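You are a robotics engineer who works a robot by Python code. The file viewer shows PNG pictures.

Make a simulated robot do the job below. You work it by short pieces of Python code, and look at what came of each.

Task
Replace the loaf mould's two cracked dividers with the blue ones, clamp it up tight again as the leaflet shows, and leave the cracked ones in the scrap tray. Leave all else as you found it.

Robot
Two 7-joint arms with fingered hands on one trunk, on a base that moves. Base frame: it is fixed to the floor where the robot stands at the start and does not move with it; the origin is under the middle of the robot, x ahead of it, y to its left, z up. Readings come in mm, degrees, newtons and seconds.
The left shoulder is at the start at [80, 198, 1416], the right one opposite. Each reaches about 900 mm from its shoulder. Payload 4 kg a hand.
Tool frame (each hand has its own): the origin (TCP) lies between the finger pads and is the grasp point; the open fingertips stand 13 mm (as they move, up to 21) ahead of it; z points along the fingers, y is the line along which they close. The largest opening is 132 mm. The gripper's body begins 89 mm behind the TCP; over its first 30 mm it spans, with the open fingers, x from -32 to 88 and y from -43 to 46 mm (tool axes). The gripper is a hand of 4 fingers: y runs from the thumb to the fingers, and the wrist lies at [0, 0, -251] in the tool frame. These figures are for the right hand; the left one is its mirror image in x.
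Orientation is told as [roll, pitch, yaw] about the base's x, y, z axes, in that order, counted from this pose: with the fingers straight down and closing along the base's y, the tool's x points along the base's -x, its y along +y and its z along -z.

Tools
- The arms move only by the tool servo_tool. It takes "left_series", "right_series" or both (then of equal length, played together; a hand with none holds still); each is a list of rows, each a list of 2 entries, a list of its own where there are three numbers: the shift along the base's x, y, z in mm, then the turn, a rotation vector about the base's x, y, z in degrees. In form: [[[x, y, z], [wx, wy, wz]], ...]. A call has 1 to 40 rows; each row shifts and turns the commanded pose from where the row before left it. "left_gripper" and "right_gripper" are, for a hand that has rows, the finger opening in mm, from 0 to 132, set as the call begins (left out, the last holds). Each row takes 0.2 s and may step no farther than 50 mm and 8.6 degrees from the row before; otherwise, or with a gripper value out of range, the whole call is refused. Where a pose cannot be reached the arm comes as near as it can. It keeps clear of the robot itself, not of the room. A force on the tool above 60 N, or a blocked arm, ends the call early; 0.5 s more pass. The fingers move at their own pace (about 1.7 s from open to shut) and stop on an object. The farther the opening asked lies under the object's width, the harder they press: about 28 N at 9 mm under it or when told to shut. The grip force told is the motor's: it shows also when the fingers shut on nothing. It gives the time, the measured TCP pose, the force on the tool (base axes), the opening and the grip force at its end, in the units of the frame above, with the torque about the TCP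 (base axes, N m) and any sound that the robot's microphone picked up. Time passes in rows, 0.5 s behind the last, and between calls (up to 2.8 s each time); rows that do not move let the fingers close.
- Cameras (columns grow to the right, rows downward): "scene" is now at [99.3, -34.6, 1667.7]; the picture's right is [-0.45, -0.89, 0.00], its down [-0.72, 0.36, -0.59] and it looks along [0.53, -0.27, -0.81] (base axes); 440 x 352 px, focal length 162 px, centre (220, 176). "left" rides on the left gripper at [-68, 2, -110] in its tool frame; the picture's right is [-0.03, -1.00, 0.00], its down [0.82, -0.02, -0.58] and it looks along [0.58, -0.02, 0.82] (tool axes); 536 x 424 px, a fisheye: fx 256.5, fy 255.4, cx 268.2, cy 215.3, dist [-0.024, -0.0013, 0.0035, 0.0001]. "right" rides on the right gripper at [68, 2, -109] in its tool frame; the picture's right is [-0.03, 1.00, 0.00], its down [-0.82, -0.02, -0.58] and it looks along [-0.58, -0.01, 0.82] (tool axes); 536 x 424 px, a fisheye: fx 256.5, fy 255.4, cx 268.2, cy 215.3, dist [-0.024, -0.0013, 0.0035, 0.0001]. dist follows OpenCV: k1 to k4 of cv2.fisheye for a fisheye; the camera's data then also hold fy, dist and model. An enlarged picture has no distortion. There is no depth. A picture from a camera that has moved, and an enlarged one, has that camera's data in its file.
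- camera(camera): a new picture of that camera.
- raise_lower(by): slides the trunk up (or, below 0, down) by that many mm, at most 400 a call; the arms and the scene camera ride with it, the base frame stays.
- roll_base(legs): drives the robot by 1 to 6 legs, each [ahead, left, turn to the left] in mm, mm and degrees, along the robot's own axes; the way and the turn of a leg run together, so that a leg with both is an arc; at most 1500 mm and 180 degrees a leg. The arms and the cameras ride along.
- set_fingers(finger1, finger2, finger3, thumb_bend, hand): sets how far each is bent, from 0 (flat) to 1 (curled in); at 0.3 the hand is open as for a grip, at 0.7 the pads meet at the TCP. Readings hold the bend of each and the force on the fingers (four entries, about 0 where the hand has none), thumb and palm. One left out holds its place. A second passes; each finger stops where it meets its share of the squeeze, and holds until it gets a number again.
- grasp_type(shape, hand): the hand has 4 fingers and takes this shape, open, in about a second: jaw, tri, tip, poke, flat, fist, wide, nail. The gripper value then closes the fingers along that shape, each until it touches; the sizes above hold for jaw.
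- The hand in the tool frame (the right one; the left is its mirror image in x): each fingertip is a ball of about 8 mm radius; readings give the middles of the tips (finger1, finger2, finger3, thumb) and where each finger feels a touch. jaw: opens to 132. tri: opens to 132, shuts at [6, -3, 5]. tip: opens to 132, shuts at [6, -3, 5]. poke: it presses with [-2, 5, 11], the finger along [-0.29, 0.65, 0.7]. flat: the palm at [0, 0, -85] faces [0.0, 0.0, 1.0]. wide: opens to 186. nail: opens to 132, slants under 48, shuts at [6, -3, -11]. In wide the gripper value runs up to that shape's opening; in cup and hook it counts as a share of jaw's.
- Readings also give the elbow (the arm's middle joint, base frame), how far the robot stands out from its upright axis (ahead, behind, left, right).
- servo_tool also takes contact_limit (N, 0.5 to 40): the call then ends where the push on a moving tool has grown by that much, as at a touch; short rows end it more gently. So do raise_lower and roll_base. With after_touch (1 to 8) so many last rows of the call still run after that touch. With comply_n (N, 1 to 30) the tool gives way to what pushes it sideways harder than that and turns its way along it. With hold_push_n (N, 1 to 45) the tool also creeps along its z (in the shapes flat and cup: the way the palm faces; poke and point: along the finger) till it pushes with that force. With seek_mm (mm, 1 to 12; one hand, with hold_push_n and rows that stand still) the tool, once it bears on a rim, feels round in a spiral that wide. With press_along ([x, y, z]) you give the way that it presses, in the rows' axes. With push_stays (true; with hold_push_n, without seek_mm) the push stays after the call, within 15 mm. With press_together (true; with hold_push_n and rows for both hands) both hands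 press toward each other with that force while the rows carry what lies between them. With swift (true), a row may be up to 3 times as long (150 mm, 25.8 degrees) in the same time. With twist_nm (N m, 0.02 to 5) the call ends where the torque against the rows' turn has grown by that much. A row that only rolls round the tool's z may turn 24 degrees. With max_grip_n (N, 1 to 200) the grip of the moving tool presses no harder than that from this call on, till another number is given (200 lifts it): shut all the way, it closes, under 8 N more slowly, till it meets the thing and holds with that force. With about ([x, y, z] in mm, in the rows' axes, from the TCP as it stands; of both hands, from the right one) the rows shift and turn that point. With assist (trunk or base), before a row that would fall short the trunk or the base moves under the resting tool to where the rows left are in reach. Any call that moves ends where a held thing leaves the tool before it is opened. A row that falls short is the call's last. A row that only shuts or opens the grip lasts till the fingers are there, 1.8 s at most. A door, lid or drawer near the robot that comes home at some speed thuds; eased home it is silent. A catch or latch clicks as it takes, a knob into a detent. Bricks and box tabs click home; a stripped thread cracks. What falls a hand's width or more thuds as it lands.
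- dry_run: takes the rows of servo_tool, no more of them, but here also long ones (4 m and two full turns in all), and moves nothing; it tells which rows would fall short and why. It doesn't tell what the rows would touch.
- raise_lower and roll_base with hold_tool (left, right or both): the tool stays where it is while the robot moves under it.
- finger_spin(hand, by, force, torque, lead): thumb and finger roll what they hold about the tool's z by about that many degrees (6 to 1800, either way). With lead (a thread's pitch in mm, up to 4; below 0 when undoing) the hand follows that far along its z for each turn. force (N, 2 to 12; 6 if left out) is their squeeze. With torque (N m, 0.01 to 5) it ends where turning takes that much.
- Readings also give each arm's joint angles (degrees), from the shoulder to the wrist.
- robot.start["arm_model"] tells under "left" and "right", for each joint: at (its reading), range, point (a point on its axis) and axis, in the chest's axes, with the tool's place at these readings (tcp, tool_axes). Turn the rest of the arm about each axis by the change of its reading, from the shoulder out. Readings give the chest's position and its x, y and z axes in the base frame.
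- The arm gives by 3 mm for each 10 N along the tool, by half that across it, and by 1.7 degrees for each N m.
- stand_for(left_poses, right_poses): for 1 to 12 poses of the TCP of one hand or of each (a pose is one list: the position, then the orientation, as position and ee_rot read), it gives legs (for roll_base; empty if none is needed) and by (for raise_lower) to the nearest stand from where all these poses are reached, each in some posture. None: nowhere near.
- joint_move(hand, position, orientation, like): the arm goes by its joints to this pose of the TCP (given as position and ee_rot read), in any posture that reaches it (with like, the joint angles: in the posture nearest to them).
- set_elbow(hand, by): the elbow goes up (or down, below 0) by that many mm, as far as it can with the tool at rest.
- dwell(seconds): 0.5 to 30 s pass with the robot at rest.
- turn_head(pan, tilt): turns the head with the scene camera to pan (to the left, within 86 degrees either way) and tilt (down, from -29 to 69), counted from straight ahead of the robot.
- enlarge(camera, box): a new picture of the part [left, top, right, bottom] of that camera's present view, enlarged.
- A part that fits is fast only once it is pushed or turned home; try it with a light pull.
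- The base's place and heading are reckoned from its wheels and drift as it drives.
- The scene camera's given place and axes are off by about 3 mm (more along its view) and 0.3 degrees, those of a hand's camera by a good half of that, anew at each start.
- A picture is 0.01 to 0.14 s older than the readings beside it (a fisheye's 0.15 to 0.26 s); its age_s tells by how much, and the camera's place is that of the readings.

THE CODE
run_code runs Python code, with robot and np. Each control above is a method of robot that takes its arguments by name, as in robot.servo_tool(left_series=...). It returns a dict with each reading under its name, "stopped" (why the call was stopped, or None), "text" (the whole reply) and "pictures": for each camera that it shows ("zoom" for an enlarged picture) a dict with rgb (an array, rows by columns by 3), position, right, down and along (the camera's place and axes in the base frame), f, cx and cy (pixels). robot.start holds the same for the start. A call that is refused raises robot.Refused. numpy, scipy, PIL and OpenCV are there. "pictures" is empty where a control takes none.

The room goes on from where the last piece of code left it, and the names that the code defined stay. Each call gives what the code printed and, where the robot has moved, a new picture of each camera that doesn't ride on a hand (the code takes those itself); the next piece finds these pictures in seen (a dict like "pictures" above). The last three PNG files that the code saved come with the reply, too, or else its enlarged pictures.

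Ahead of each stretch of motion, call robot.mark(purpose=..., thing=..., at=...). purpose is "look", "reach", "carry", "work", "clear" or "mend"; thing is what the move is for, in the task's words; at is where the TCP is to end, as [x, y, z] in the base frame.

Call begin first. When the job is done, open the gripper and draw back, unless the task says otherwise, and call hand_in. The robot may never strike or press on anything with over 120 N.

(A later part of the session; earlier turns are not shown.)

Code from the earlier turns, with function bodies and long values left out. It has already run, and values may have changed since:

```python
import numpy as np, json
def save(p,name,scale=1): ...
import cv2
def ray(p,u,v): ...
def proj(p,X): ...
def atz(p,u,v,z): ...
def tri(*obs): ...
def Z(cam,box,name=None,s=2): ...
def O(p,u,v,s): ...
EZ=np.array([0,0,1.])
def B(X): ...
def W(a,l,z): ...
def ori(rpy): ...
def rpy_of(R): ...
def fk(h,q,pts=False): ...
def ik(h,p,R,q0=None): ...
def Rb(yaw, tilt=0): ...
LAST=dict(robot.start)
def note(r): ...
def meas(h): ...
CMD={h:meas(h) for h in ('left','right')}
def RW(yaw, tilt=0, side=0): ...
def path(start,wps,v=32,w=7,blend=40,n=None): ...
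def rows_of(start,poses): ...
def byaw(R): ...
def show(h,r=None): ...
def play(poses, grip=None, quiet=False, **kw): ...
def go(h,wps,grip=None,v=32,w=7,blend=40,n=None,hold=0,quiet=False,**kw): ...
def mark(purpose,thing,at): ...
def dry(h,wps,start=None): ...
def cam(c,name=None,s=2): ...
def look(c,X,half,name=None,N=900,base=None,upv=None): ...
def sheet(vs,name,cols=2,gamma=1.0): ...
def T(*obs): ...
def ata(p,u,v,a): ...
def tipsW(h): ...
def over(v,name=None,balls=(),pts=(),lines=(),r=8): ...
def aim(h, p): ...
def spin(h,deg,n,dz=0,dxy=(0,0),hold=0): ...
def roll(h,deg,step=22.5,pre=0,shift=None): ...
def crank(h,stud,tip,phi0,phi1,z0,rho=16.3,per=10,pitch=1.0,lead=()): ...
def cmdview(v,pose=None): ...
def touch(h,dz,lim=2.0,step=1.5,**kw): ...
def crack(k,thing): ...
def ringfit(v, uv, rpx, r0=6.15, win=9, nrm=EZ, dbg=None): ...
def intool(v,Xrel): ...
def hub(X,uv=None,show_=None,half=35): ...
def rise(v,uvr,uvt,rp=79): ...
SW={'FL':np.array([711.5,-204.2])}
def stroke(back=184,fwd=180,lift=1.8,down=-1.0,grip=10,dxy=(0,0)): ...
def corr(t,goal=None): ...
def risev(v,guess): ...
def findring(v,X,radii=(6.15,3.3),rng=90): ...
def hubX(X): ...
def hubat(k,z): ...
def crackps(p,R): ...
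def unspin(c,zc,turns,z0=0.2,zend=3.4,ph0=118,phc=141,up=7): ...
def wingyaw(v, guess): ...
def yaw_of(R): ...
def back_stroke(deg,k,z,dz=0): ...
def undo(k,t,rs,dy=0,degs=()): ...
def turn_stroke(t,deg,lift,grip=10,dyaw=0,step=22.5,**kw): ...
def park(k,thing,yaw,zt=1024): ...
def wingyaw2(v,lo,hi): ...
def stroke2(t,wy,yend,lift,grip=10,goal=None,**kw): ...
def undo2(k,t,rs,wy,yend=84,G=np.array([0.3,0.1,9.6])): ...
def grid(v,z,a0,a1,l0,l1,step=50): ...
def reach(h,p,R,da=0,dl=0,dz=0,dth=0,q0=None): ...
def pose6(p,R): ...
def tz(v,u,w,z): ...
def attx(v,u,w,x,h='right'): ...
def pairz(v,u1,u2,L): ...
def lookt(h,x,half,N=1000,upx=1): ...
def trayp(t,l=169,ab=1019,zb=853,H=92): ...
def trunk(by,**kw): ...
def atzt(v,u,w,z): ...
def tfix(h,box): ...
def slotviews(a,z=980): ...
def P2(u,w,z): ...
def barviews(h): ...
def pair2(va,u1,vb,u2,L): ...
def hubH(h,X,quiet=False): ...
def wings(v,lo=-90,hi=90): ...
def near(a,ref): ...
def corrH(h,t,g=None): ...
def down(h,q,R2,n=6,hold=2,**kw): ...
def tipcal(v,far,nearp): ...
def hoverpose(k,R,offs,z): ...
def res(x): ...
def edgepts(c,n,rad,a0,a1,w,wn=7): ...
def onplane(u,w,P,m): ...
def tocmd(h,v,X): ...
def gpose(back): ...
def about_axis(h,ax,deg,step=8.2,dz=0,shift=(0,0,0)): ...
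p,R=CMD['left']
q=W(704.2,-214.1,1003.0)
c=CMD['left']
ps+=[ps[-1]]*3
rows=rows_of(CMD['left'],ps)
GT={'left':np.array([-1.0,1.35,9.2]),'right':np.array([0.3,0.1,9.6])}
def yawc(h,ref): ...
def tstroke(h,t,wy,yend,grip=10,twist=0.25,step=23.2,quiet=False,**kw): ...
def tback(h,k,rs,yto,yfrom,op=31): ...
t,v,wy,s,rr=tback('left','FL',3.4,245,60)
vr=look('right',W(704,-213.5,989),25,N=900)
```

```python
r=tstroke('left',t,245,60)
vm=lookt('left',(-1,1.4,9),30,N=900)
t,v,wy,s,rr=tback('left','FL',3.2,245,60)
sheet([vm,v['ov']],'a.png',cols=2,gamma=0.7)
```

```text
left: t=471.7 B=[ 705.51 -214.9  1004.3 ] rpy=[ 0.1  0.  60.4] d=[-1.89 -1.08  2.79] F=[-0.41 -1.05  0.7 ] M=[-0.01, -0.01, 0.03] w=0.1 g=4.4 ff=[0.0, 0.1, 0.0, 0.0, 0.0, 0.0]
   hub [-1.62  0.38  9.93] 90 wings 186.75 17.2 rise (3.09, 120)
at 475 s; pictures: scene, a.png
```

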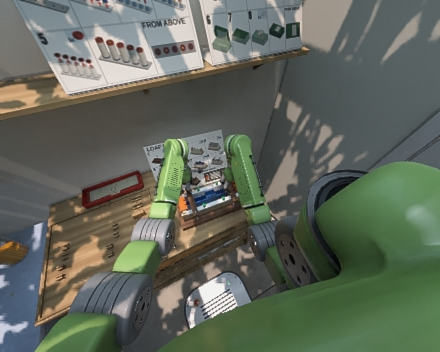

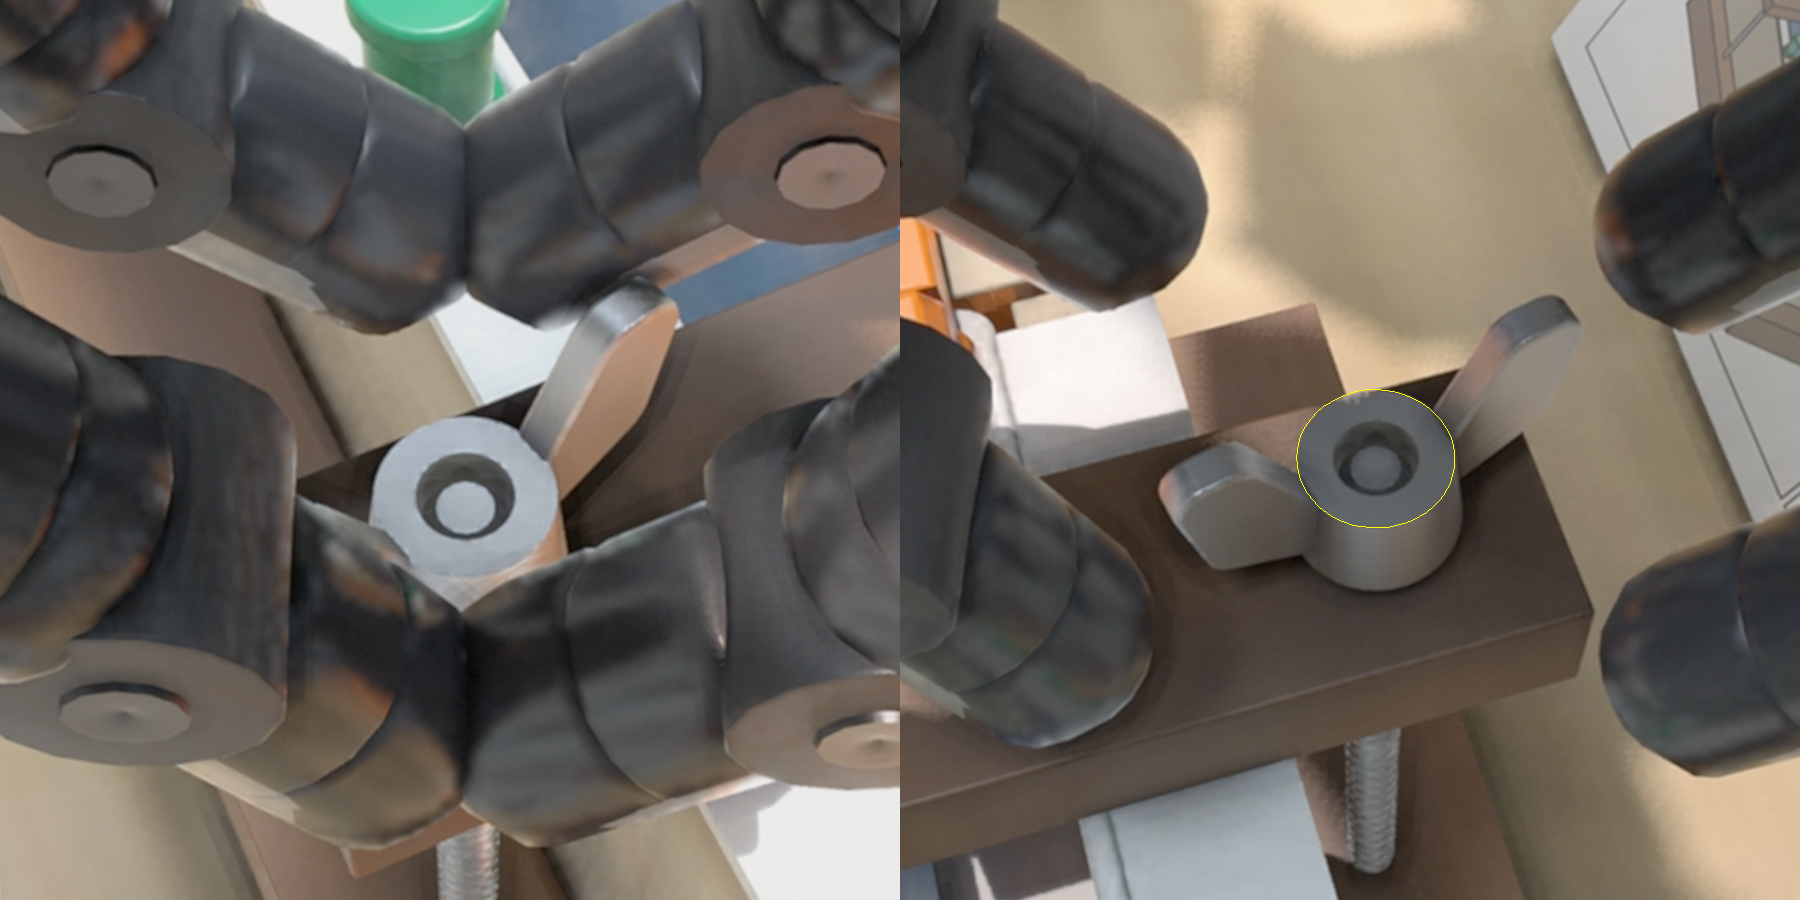

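```python
def sstroke(h,t,y0,y1,grip=10,twist=0.22,step=23.2,quiet=False,gain=0.5,hold=1,**kw):
    # side drive: close beside the wings, roll clockwise
    c=CMD[h]; e=t-GT[h]; e=e*np.array([gain,gain,0.8]); p=c[0]+c[1]@e-EZ*0.25; ps=[]
    yc=yawc(h,y0)
    if abs(y0-yc)>8: ps+=roll(h,y0-yc,23)
    ps+=[(p,RW(y0))]*2; CMD[h]=ps[-1]; ps+=roll(h,y1-y0,step); ps+=[ps[-1]]*hold; CMD[h]=c
    r=play({h:ps},{h:0},max_grip_n=grip,twist_nm=twist,quiet=quiet,**kw)
    if r['stopped']: CMD[h]=(p,RW(yaw_of(meas(h)[1])))
    return r
rs=3.09; V=[]
while rs>1.3:
    r=sstroke('left',t,245,60,hold=0)
    if r['stopped']: break
    rs-=0.5
    t,v,wy,s,rr=tback('left','FL',rs,245,60); V.append(v['ov'])
    if v['n']<65 or np.abs(t-GT['left']).max()>4 or abs(wy-187)>15 or rr[0] is None or abs(rr[0]-rs)>0.4: print('odd'); break
sheet([cv2.resize(x,(600,600)) for x in V],'a.png',cols=2,gamma=0.7)
```

```text
left: t=477.4 B=[ 705.77 -213.26 1001.7 ] rpy=[ 0.2  0.  59.8] d=[-1.05  0.64  1.02] F=[-2.64  0.05  0.8 ] M=[0.05, 0.06, -0.01] w=6.3 g=10.3 ff=[8.5, 7.3, 6.5, 0.1, 6.6, 0.0]
   hub [-1.56  0.57  8.91] 81 wings 226.5 20.9 rise (2.72, 120)
odd
at 481 s; pictures: scene, a.png
```

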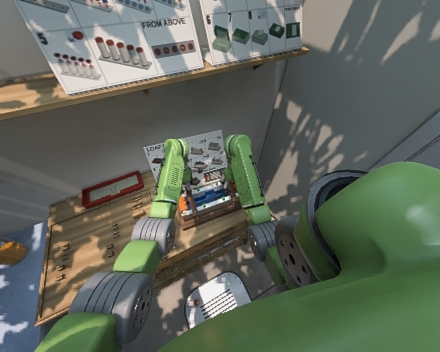

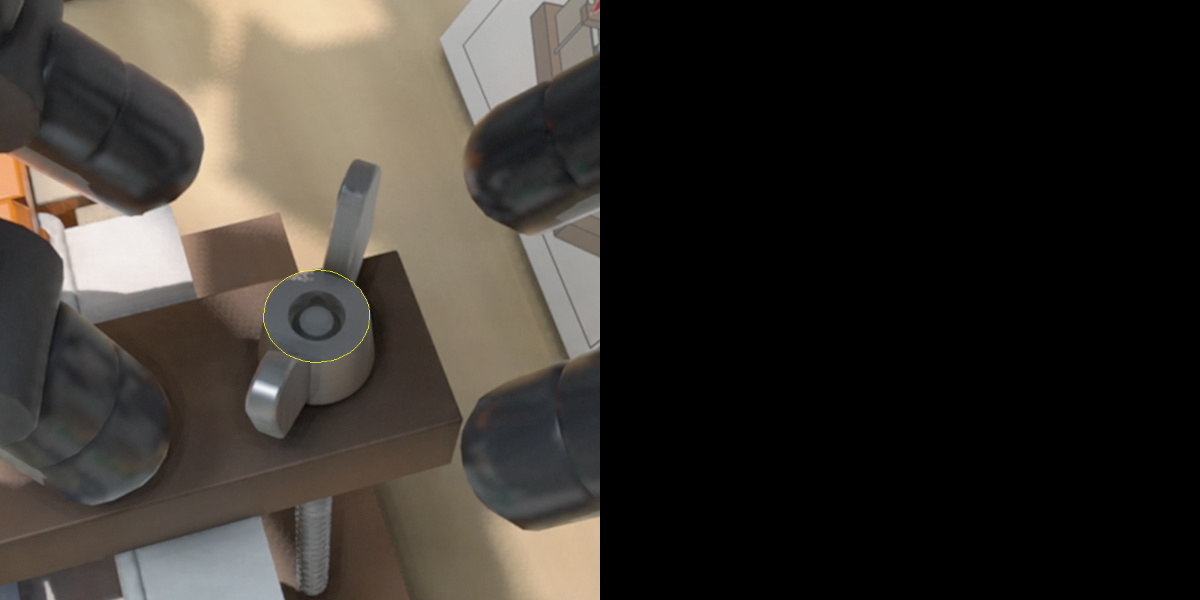

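```python
def sstroke(h,t,y0,y1,grip=10,twist=0.22,step=23.2,quiet=False,gain=0.5,hold=0,still=3,**kw):
    c=CMD[h]; e=t-GT[h]; e=e*np.array([gain,gain,0.8]); p=c[0]+c[1]@e-EZ*0.25; ps=[]
    yc=yawc(h,y0)
    if abs(y0-yc)>8: ps+=roll(h,y0-yc,23)
    ps+=[(p,RW(y0))]*(still-min(1,len(ps))); CMD[h]=ps[-1]; ps+=roll(h,y1-y0,step); ps+=[ps[-1]]*hold; CMD[h]=c
    r=play({h:ps},{h:0},max_grip_n=grip,twist_nm=twist,quiet=quiet,**kw)
    if r['stopped']: CMD[h]=(p,RW(yaw_of(meas(h)[1])))
    return r
r=sstroke('left',t,226,0,still=4)
rs=2.72-0.6
t,v,wy,s,rr=tback('left','FL',rs,245,0,op=30)
sheet([v['ov']],'a.png',cols=1,gamma=0.7)
```

```text
left: t=484.3 B=[ 705.38 -213.11 1004.6 ] rpy=[0.  0.1 0.2] d=[-0.97  0.89  3.93] F=[0.81 0.9  2.1 ] M=[-0.01, -0.0, 0.02] w=0.1 g=4.5 ff=[0.1, 0.0, 0.1, 0.1, 0.1, 0.0]
   hub [-1.04  2.17  9.18] 88 wings 301.5 19.2 rise (2.44, 120)
at 488 s; pictures: scene, a.png
```

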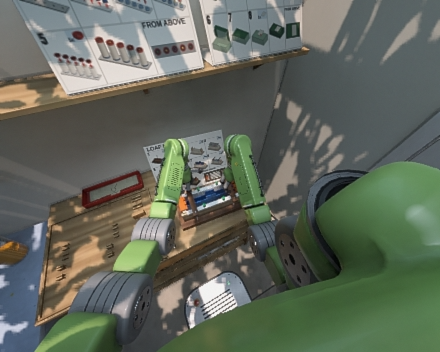

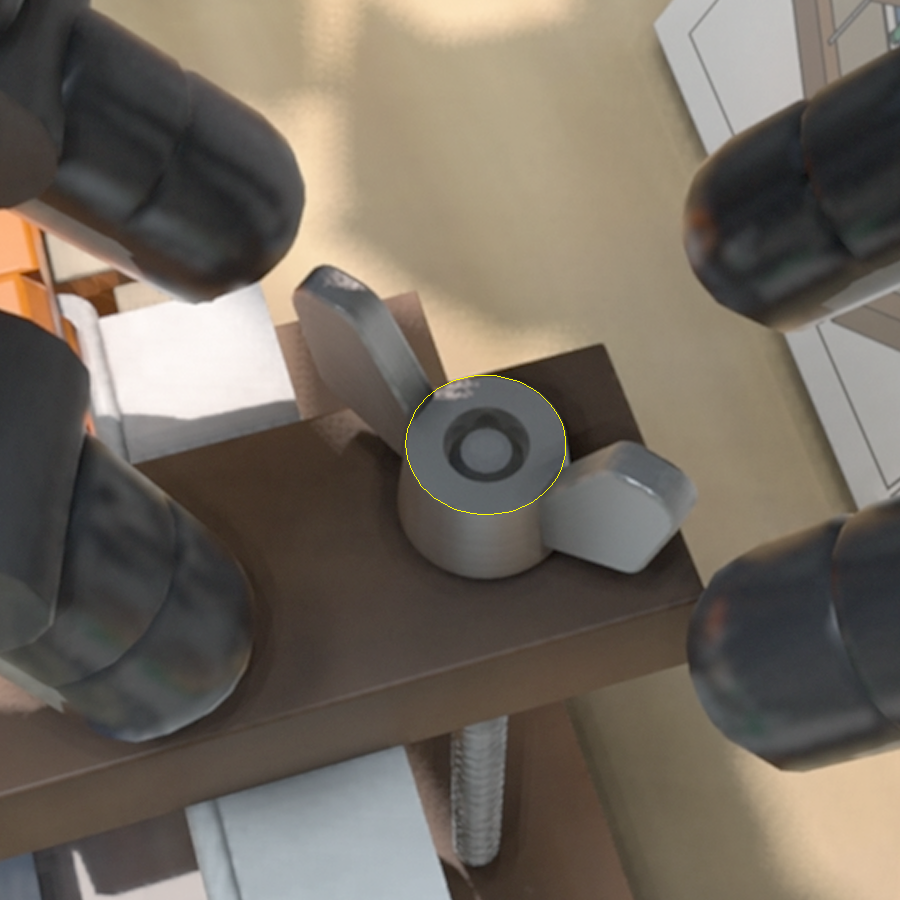

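```python
V=[]
r=sstroke('left',t,245,0,still=1)
rs=2.44-0.5
while not r['stopped']:
    t,v,wy,s,rr=tback('left','FL',rs,188,0,op=30); V.append(v['ov'])
    if v['n']<65 or np.abs(t-GT['left']).max()>4 or abs(wy-123)>12 or rr[0] is None or abs(rr[0]-rs)>0.4: print('odd'); break
    if rs<1.2: break
    r=sstroke('left',t,188,0); rs-=0.5
sheet([cv2.resize(x,(600,600)) for x in V],'a.png',cols=len(V),gamma=0.7)
```

```text
left: t=491.9 B=[ 704.83 -213.34 1002.5 ] rpy=[0.  0.2 0.1] d=[-1.89  0.84  2.07] F=[-2.43 -0.18  2.2 ] M=[0.01, 0.05, 0.04] w=0.0 g=10.1 ff=[0.0, 0.0, 0.0, 0.0, 0.0, 0.0]
   hub [-1.61  1.16 10.  ] 93 wings 273.75 17.2 rise (1.9, 117)
odd
at 495 s; pictures: scene, a.png
```

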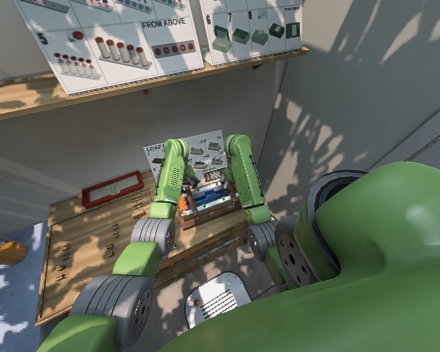

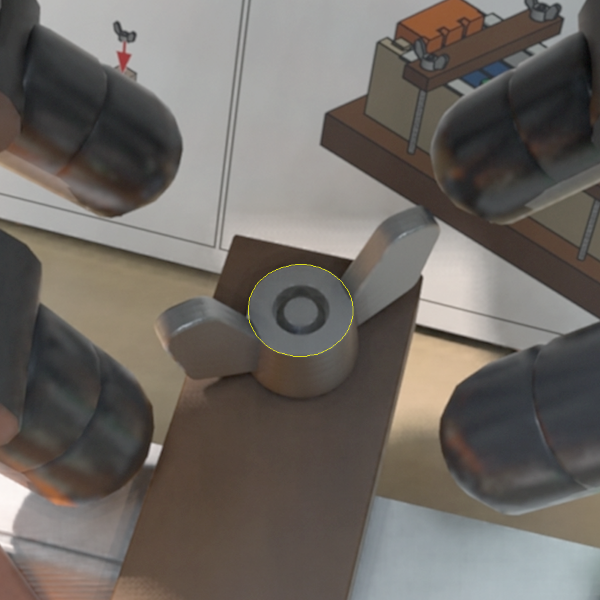

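```python
V=[]; rs=1.9
for i in range(2):
    r=sstroke('left',t,188,0,step=23.6 if i==0 else 21); rs-=0.5
    if r['stopped'] or i==1: break
    t,v,wy,s,rr=tback('left','FL',rs,188,0,op=30); V.append(v['ov'])
    if v['n']<65 or np.abs(t-GT['left']).max()>4 or rr[0] is None or abs(rr[0]-rs)>0.4: print('odd'); break
vm=lookt('left',(-1,1.4,9),30,N=900); vr=look('right',W(704,-213.5,987),25,N=900)
sheet([vm,vr],'a.png',cols=2,gamma=0.7)
vl=look('right',W(790,-280,990),230,N=1400); save(vl,'b.png')
```

```text
left: t=499.6 B=[ 706.4  -213.21 1003.  ] rpy=[0.4 0.1 0.4] d=[0.   0.92 3.46] F=[-1.24 -0.65  1.7 ] M=[0.01, 0.06, 0.04] w=0.0 g=7.0 ff=[0.0, 0.2, 0.0, 0.0, 0.1, 0.0]
   hub [-1.64  1.64  8.68] 98 wings 110.25 17.8 rise (1.41, 120)
left: t=506.5 B=[ 705.19 -214.17 1001.9 ] rpy=[ 0.1  0.3 -0.3] d=[-0.92  0.15  2.19] F=[-2.6   0.72  1.6 ] M=[-0.02, 0.01, 0.05] w=0.1 g=6.1 ff=[0.1, 0.0, 0.1, 0.0, 0.0, 0.1]
at 507 s; pictures: scene, a.png, b.png
```

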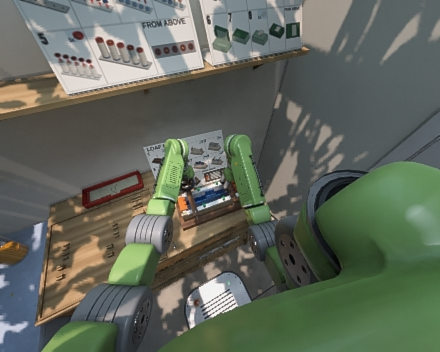

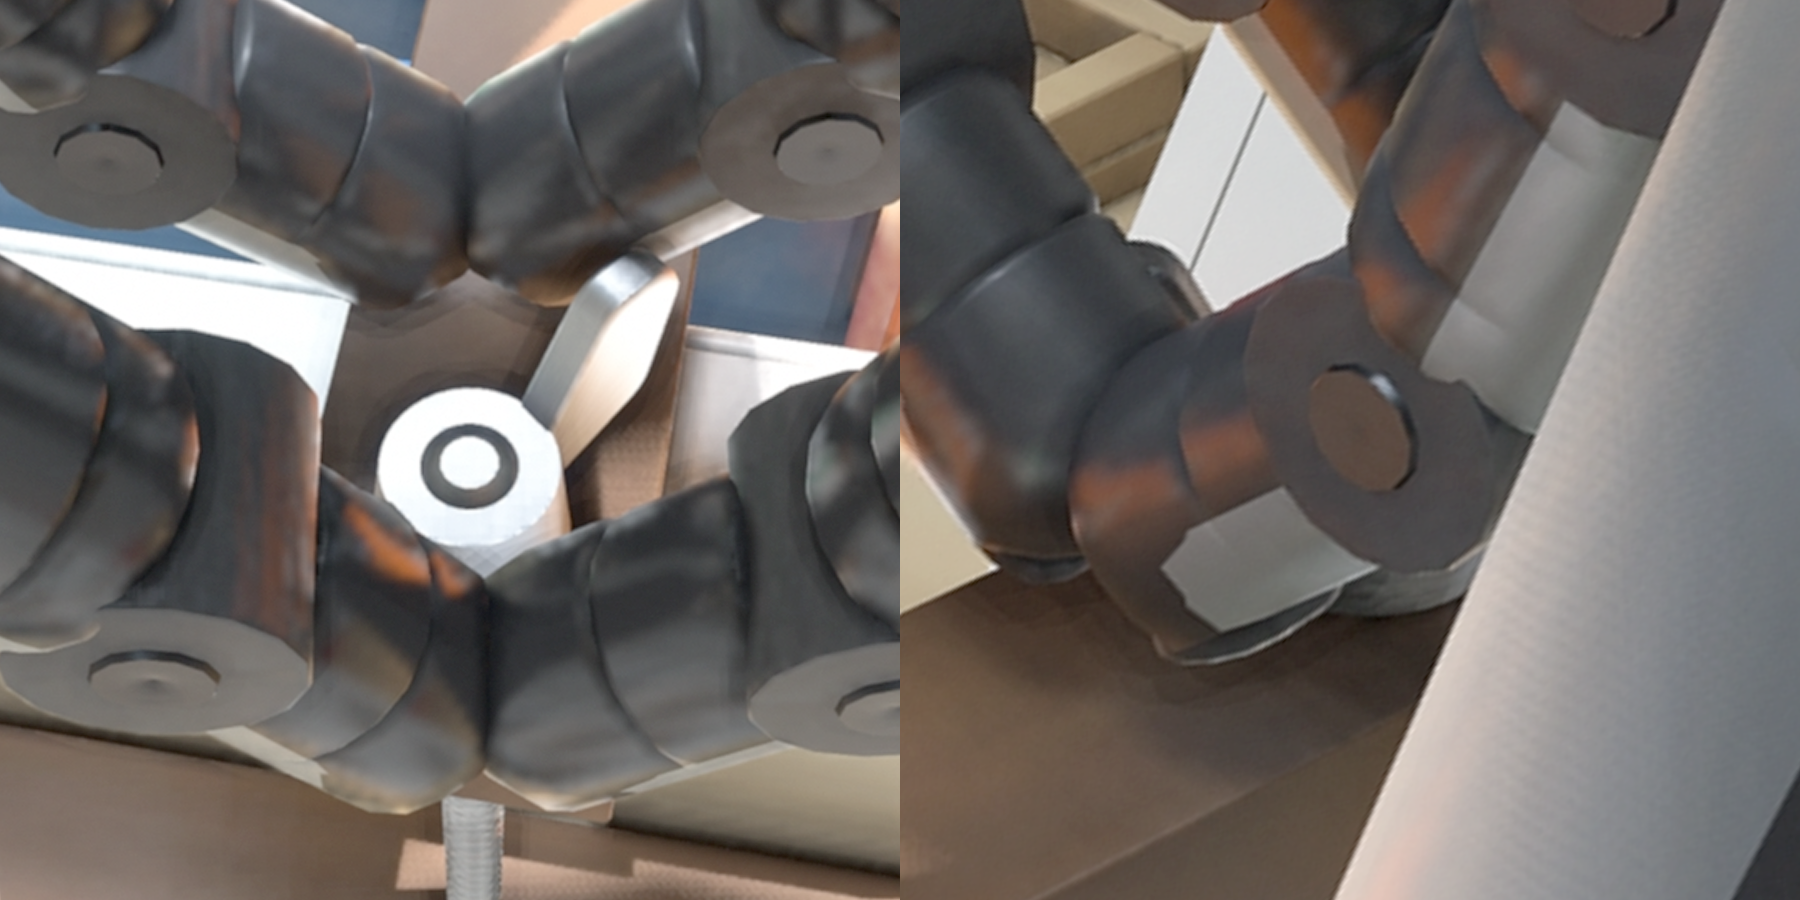

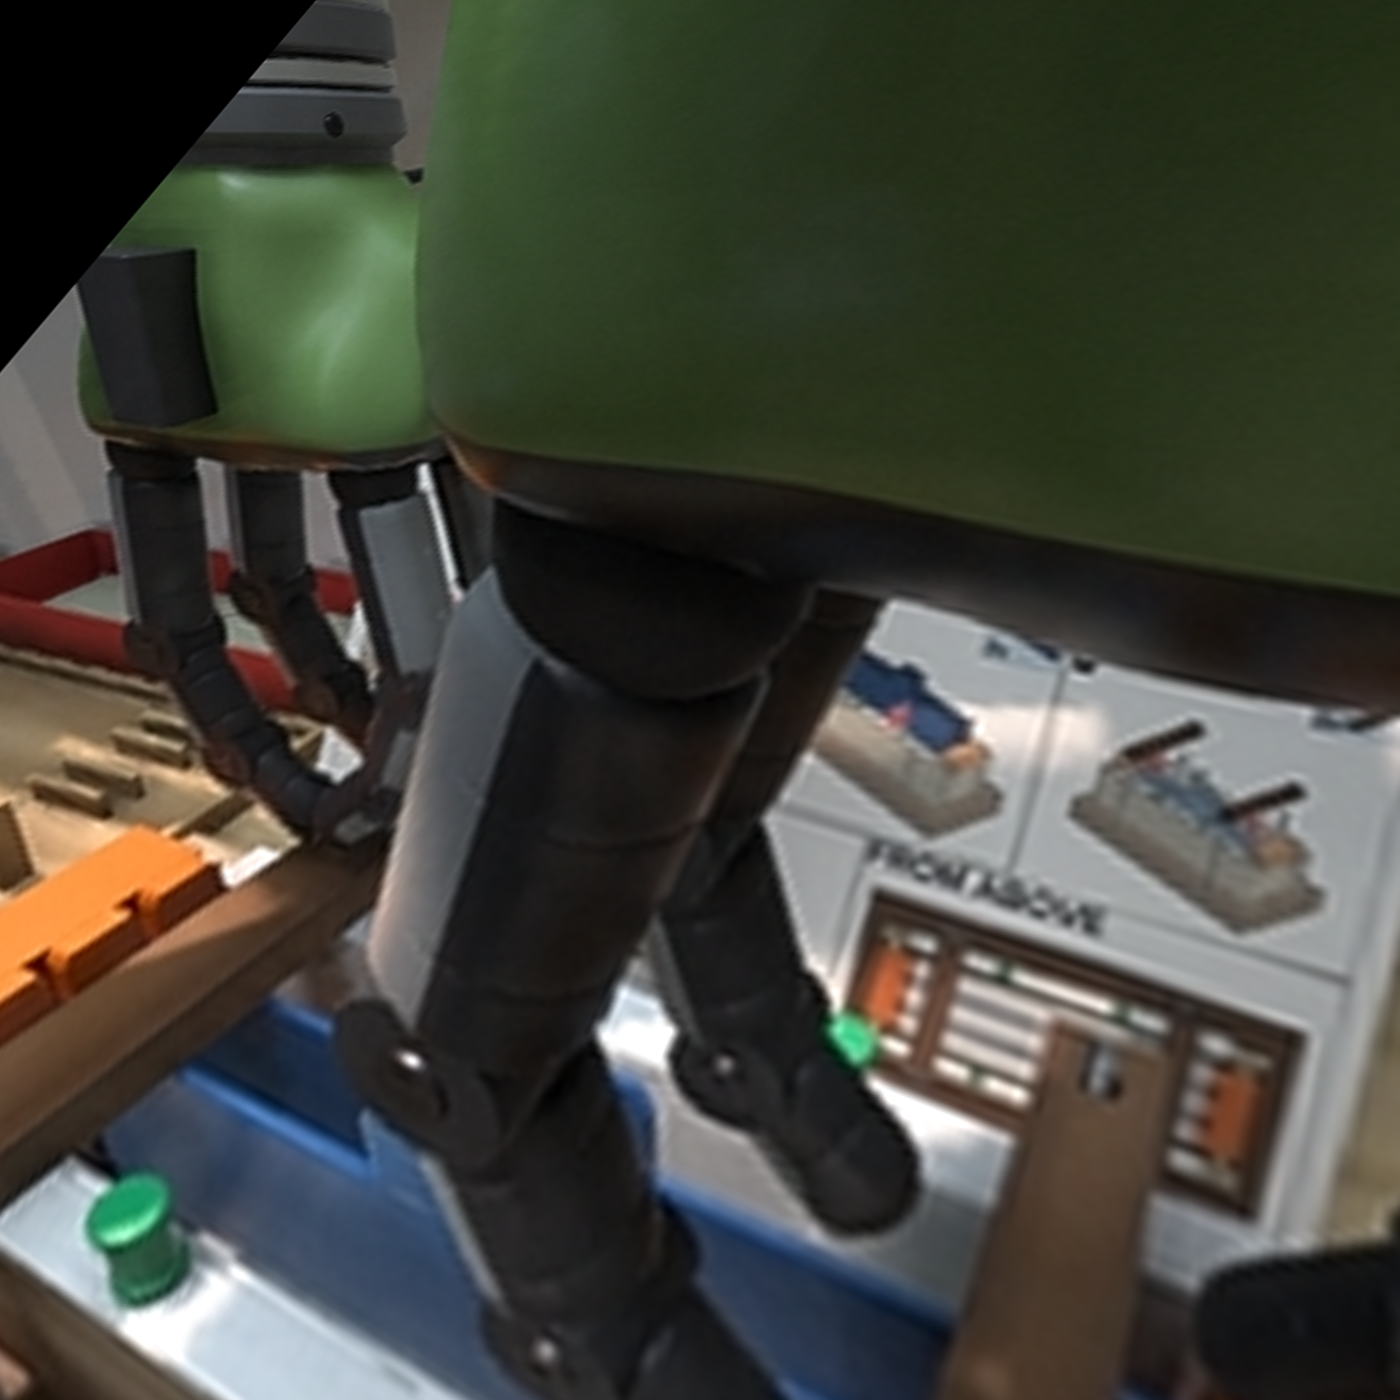

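```python
t,v,wy,s,rr=tback('left','FL',0.9,188,0,op=30)
vr=look('right',W(704,-213.5,984),25,N=900)
sheet([v['ov'],vr],'a.png',cols=2,gamma=0.7)
pl=robot.camera(camera='left')['pictures']['left']; save(pl,'b.png',2)
z=Z('scene',[135,120,245,200]); save(z,'c.png',2)
```

```text
hub [-1.68  1.46 10.16] 94 wings 270.0 17.4 rise (0.88, 109)
at 510 s; pictures: scene, a.png, b.png, c.png
```

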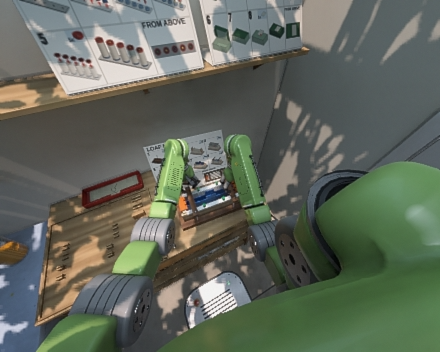

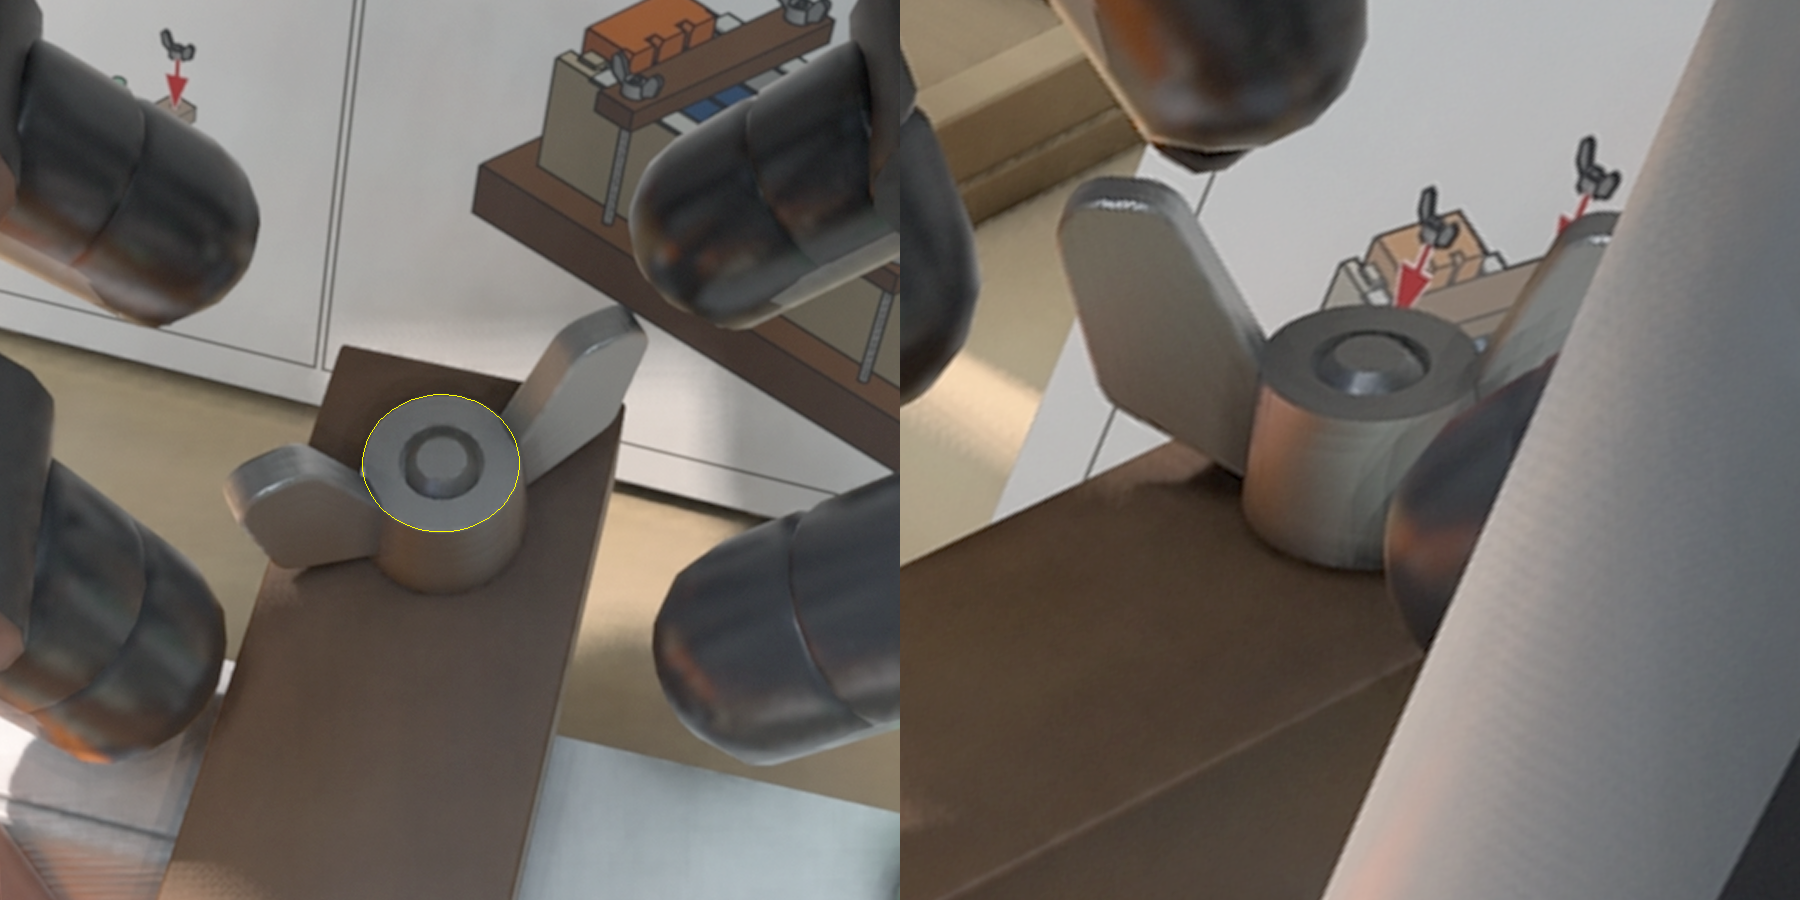

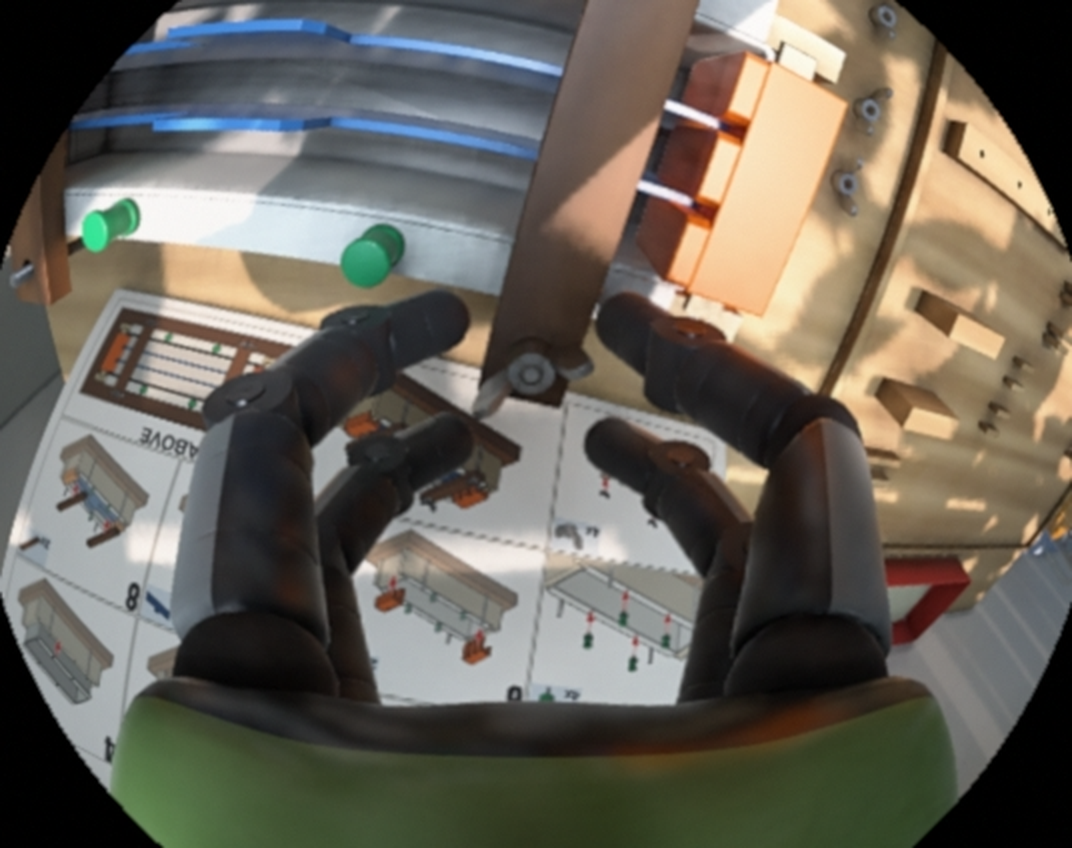

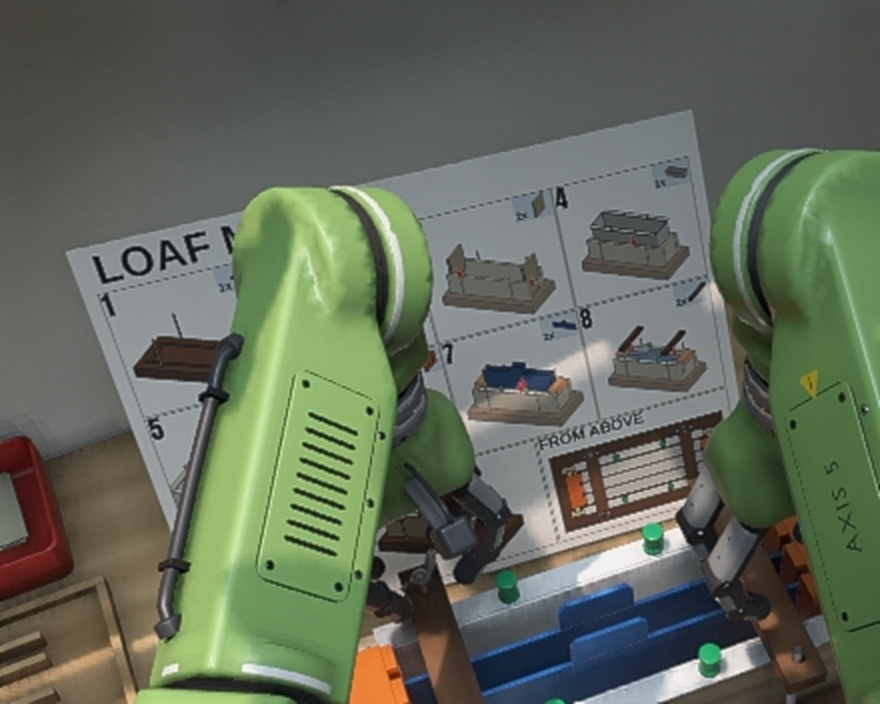

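```python
r=sstroke('left',t,188,0,step=17.2,twist=0.2,hold=2)
print(r['text'][:600])
vm=lookt('left',(-1,1.4,9),30,N=900); vr=look('right',W(570,-200,980),40,N=900)
sheet([vm,vr],'a.png',cols=2,gamma=0.7)
```

```text
left: t=513.5 B=[ 704.73 -215.13 1002.5 ] rpy=[0.3 0.2 0.4] d=[-1.04 -0.71  3.81] F=[-0.89  1.79  0.8 ] M=[0.02, -0.0, 0.0] w=0.0 g=4.7 ff=[0.0, 0.0, 0.0, 0.1, 0.0, 0.1]
clock: 513.5
left_position: [560.5, -478.3, 1002.5]
left_ee_rot: [0.3, 0.2, -23.1]
left_ft_force: [-0.1, 2.0, 0.8]
left_mean force: [-0.9, 1.7, 0.48]
left_moment: [0.02, -0.01, 0.0]
left_width: 0.0
left_grasp_force: 4.7
left_shape: jaw
left_bend: [0.7, 0.69, 0.72, 0.7]
left_finger forces: [0.0, 0.0, 0.0, 0.1, 0.0, 0.1]
left_fingertips: [[-18.2, 7.4, 5.5], [18.6, 9.0, 6.2], [18.0, -3.1, 5.0], [-18.6, -4.8, 5.9]]
left_joint angles: [-30.2, 33.2, 29.4, 35.4, 138.0, 121.6, -101.0]
left_elbow: [379.7, -228.1, 1245.8]
right_position: [371.9, -598.1, 1045.6]
right_ee_rot: [0.1, 0.0, -28.4]
right_ft_f
at 514 s; pictures: scene, a.png
```

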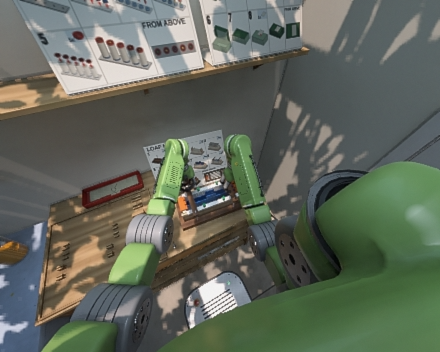

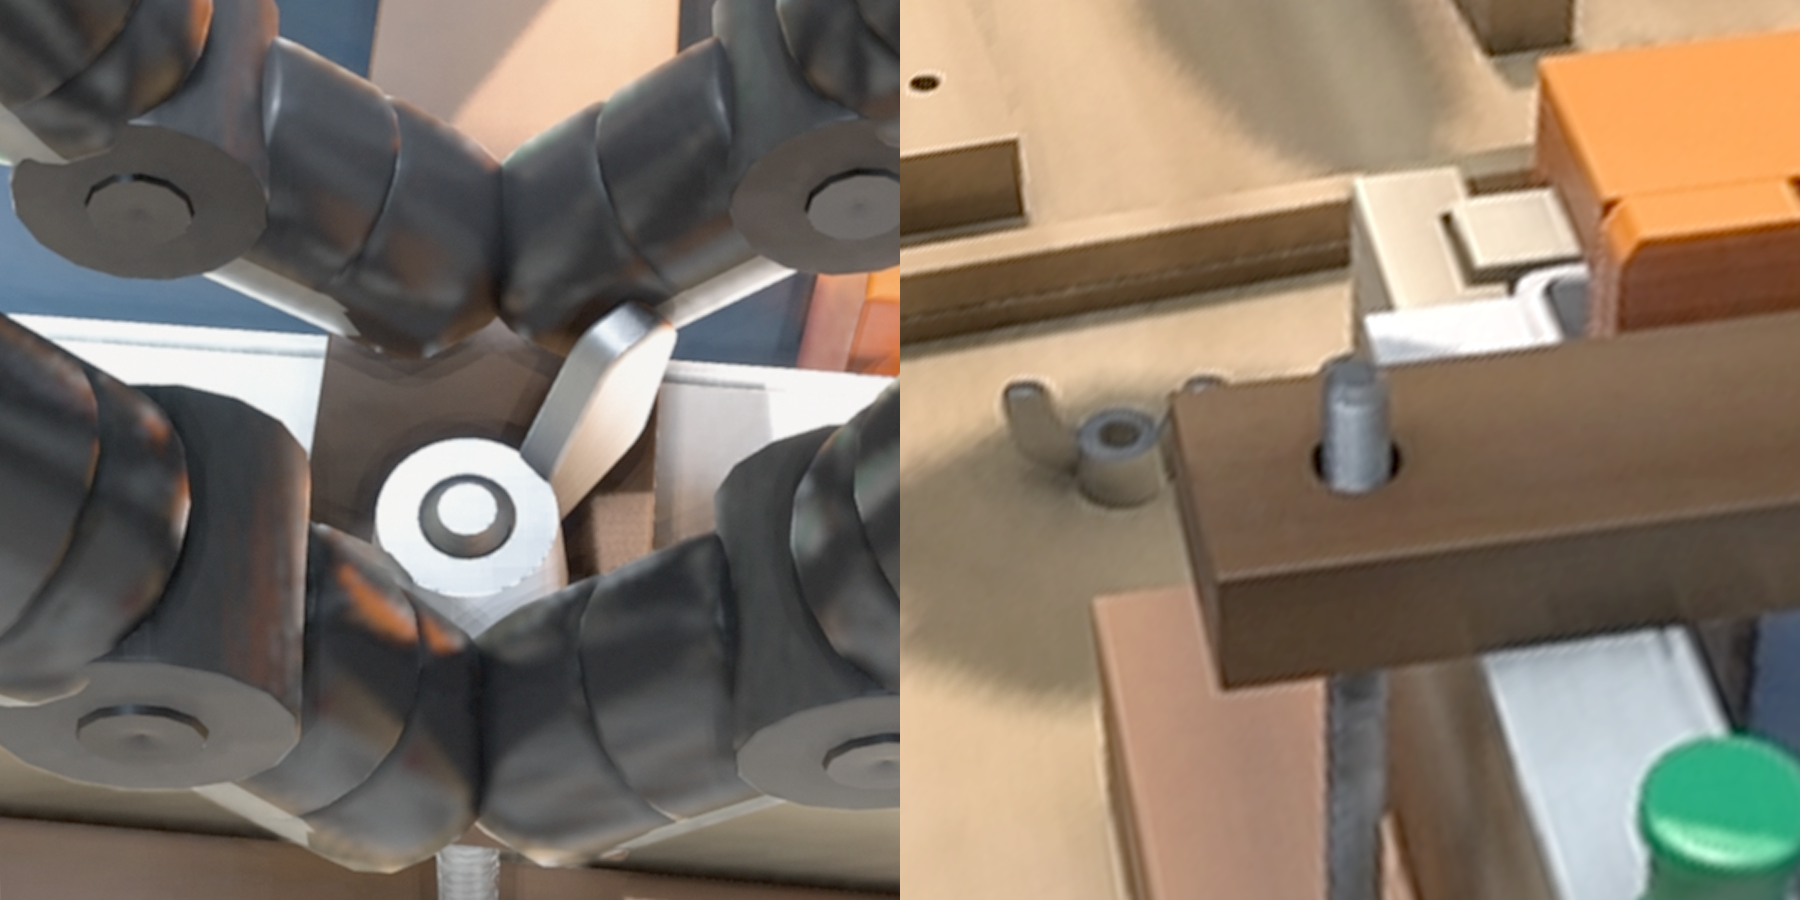

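```python
vNL0=vr
t,v,wy,s,rr=tback('left','FL',0.38,188,0,op=30)
sheet([v['ov']],'b.png',cols=1,gamma=0.7)
if rr[0] is not None and abs(rr[0]-0.38)<0.15:
    r=sstroke('left',t,188,30,step=11.5,twist=0.2,hold=2,grip=14)
    vm=lookt('left',(-1,1.4,9),30,N=900); vr=look('right',W(570,-200,980),40,N=900)
    sheet([vm,vr],'a.png',cols=2,gamma=0.7)
```

```text
hub [-1.89  0.99  8.91] 99 wings 269.25 17.5 rise (0.35, 104)
left: t=522.9 B=[ 704.76 -212.94 1001.5 ] rpy=[ 0.   0.2 30.1] d=[-0.54  1.37  2.83] F=[0.64 1.04 0.1 ] M=[0.03, 0.0, 0.05] w=0.5 g=9.1 ff=[0.0, 0.0, 0.0, 0.0, 0.0, 0.1]
at 523 s; pictures: scene, b.png, a.png
```

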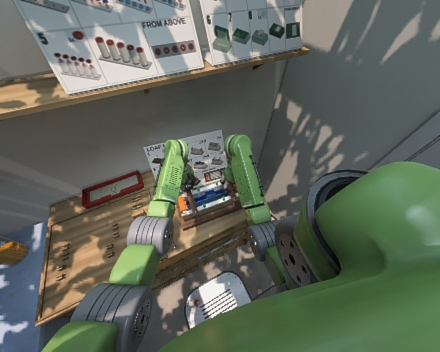

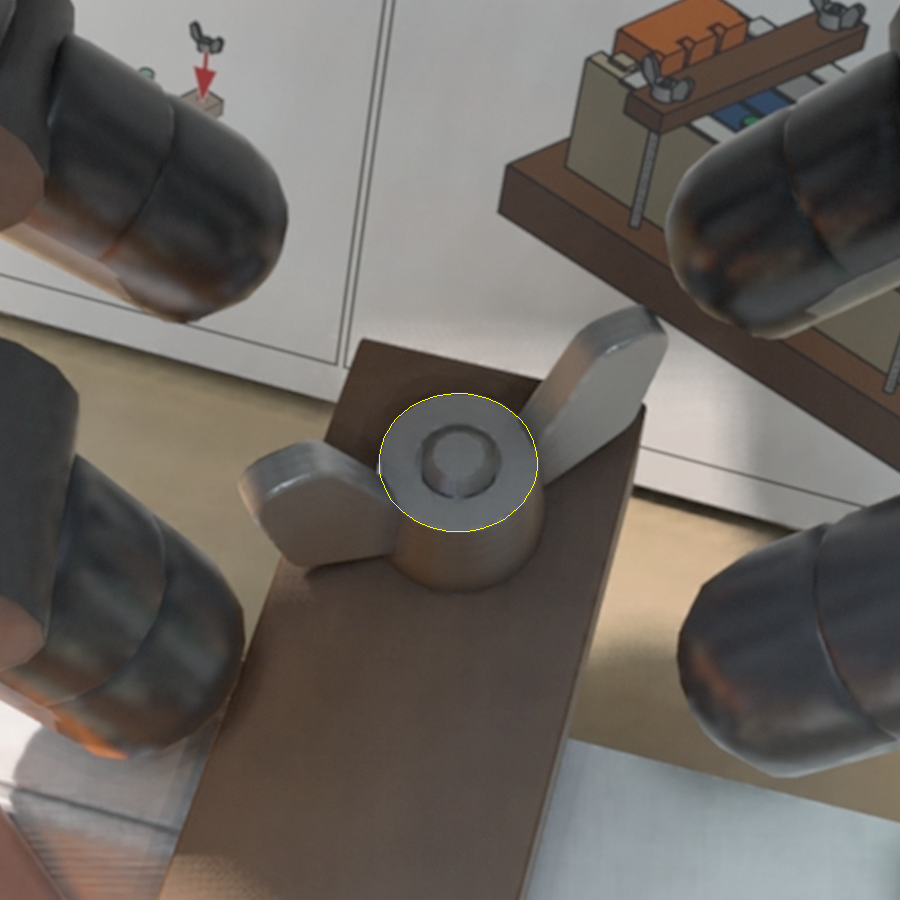

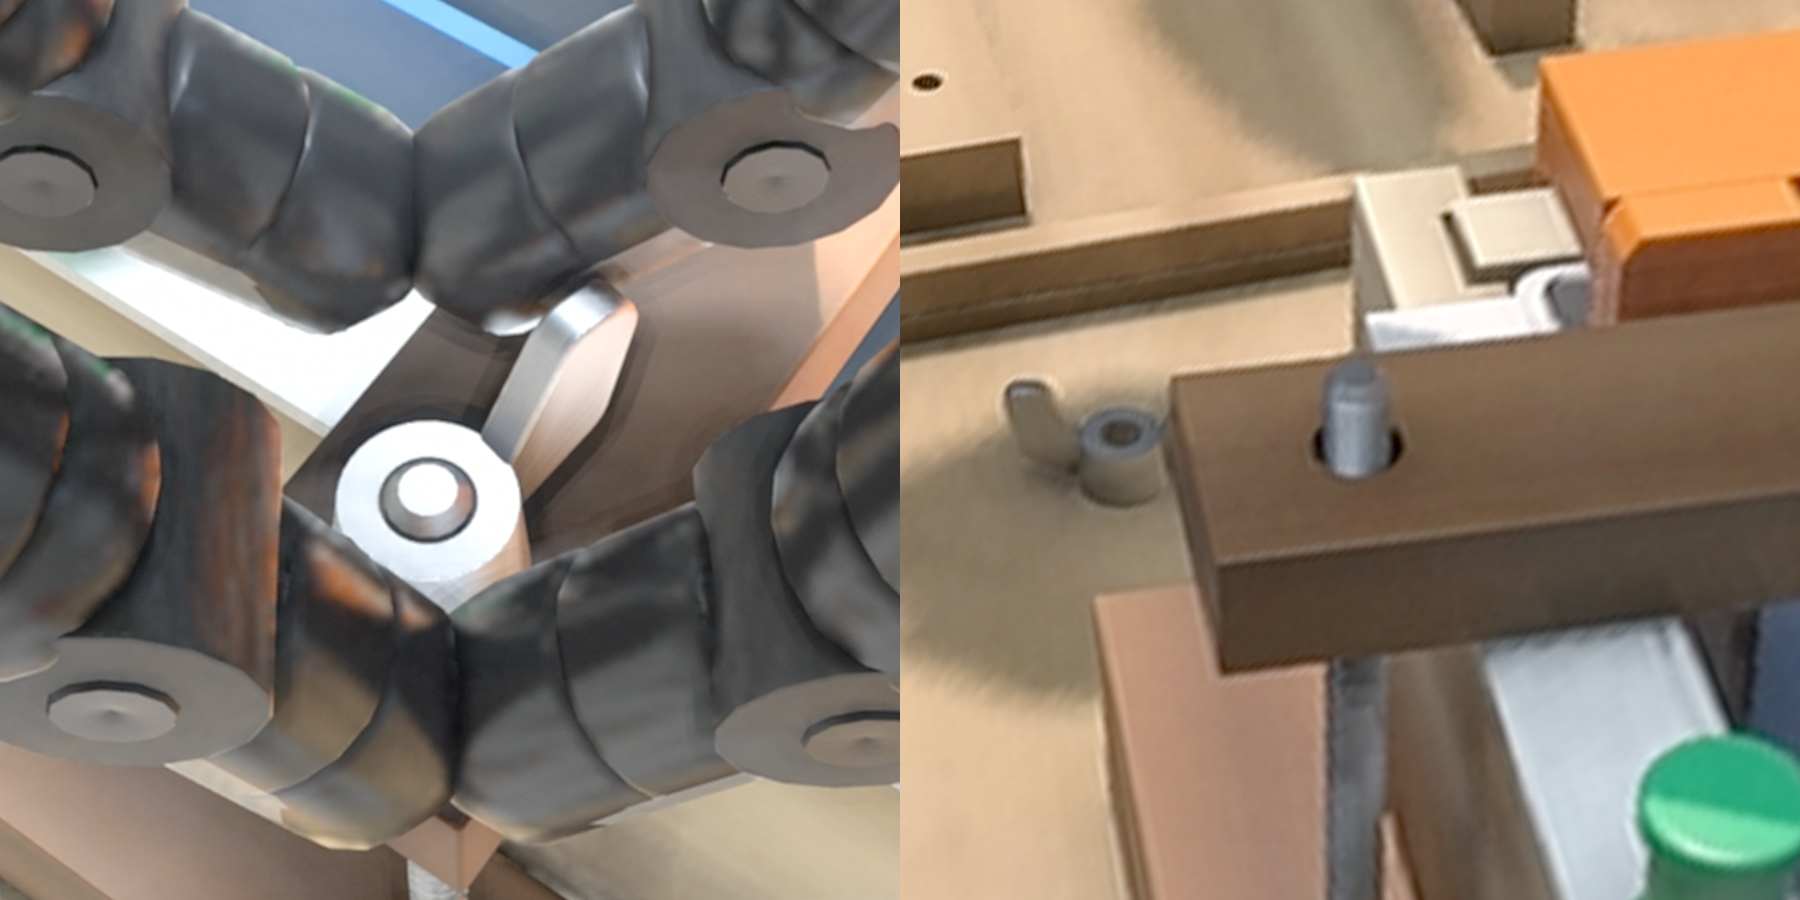

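```python
vr=look('right',W(520,-53,858),40,N=800); vs=look('scene',W(520,-53,858),40,N=800)
sheet([vr,vs],'a.png',cols=2,gamma=0.8)
R=RW(180)
print(dry('left',[(W(700,-210,1035),RW(30)),(W(600,-90,1030),RW(110)),(W(515,-53,950),R),(W(515,-53,868),R)]))
print(dry('left',[(W(700,-210,1035),RW(30)),(W(600,-90,1030),RW(110)),(W(515,-53,950),R),(W(515,-53,868),R),(W(515,-53,1030),R),(W(565,-200,1030),R),(W(570,-200,1000),R),(W(570,-200,1000),RW(90)),(W(570,-200,1000),RW(0))]))
```

```text
every row is in reach
every row is in reach
at 523 s; pictures: scene, a.png
```

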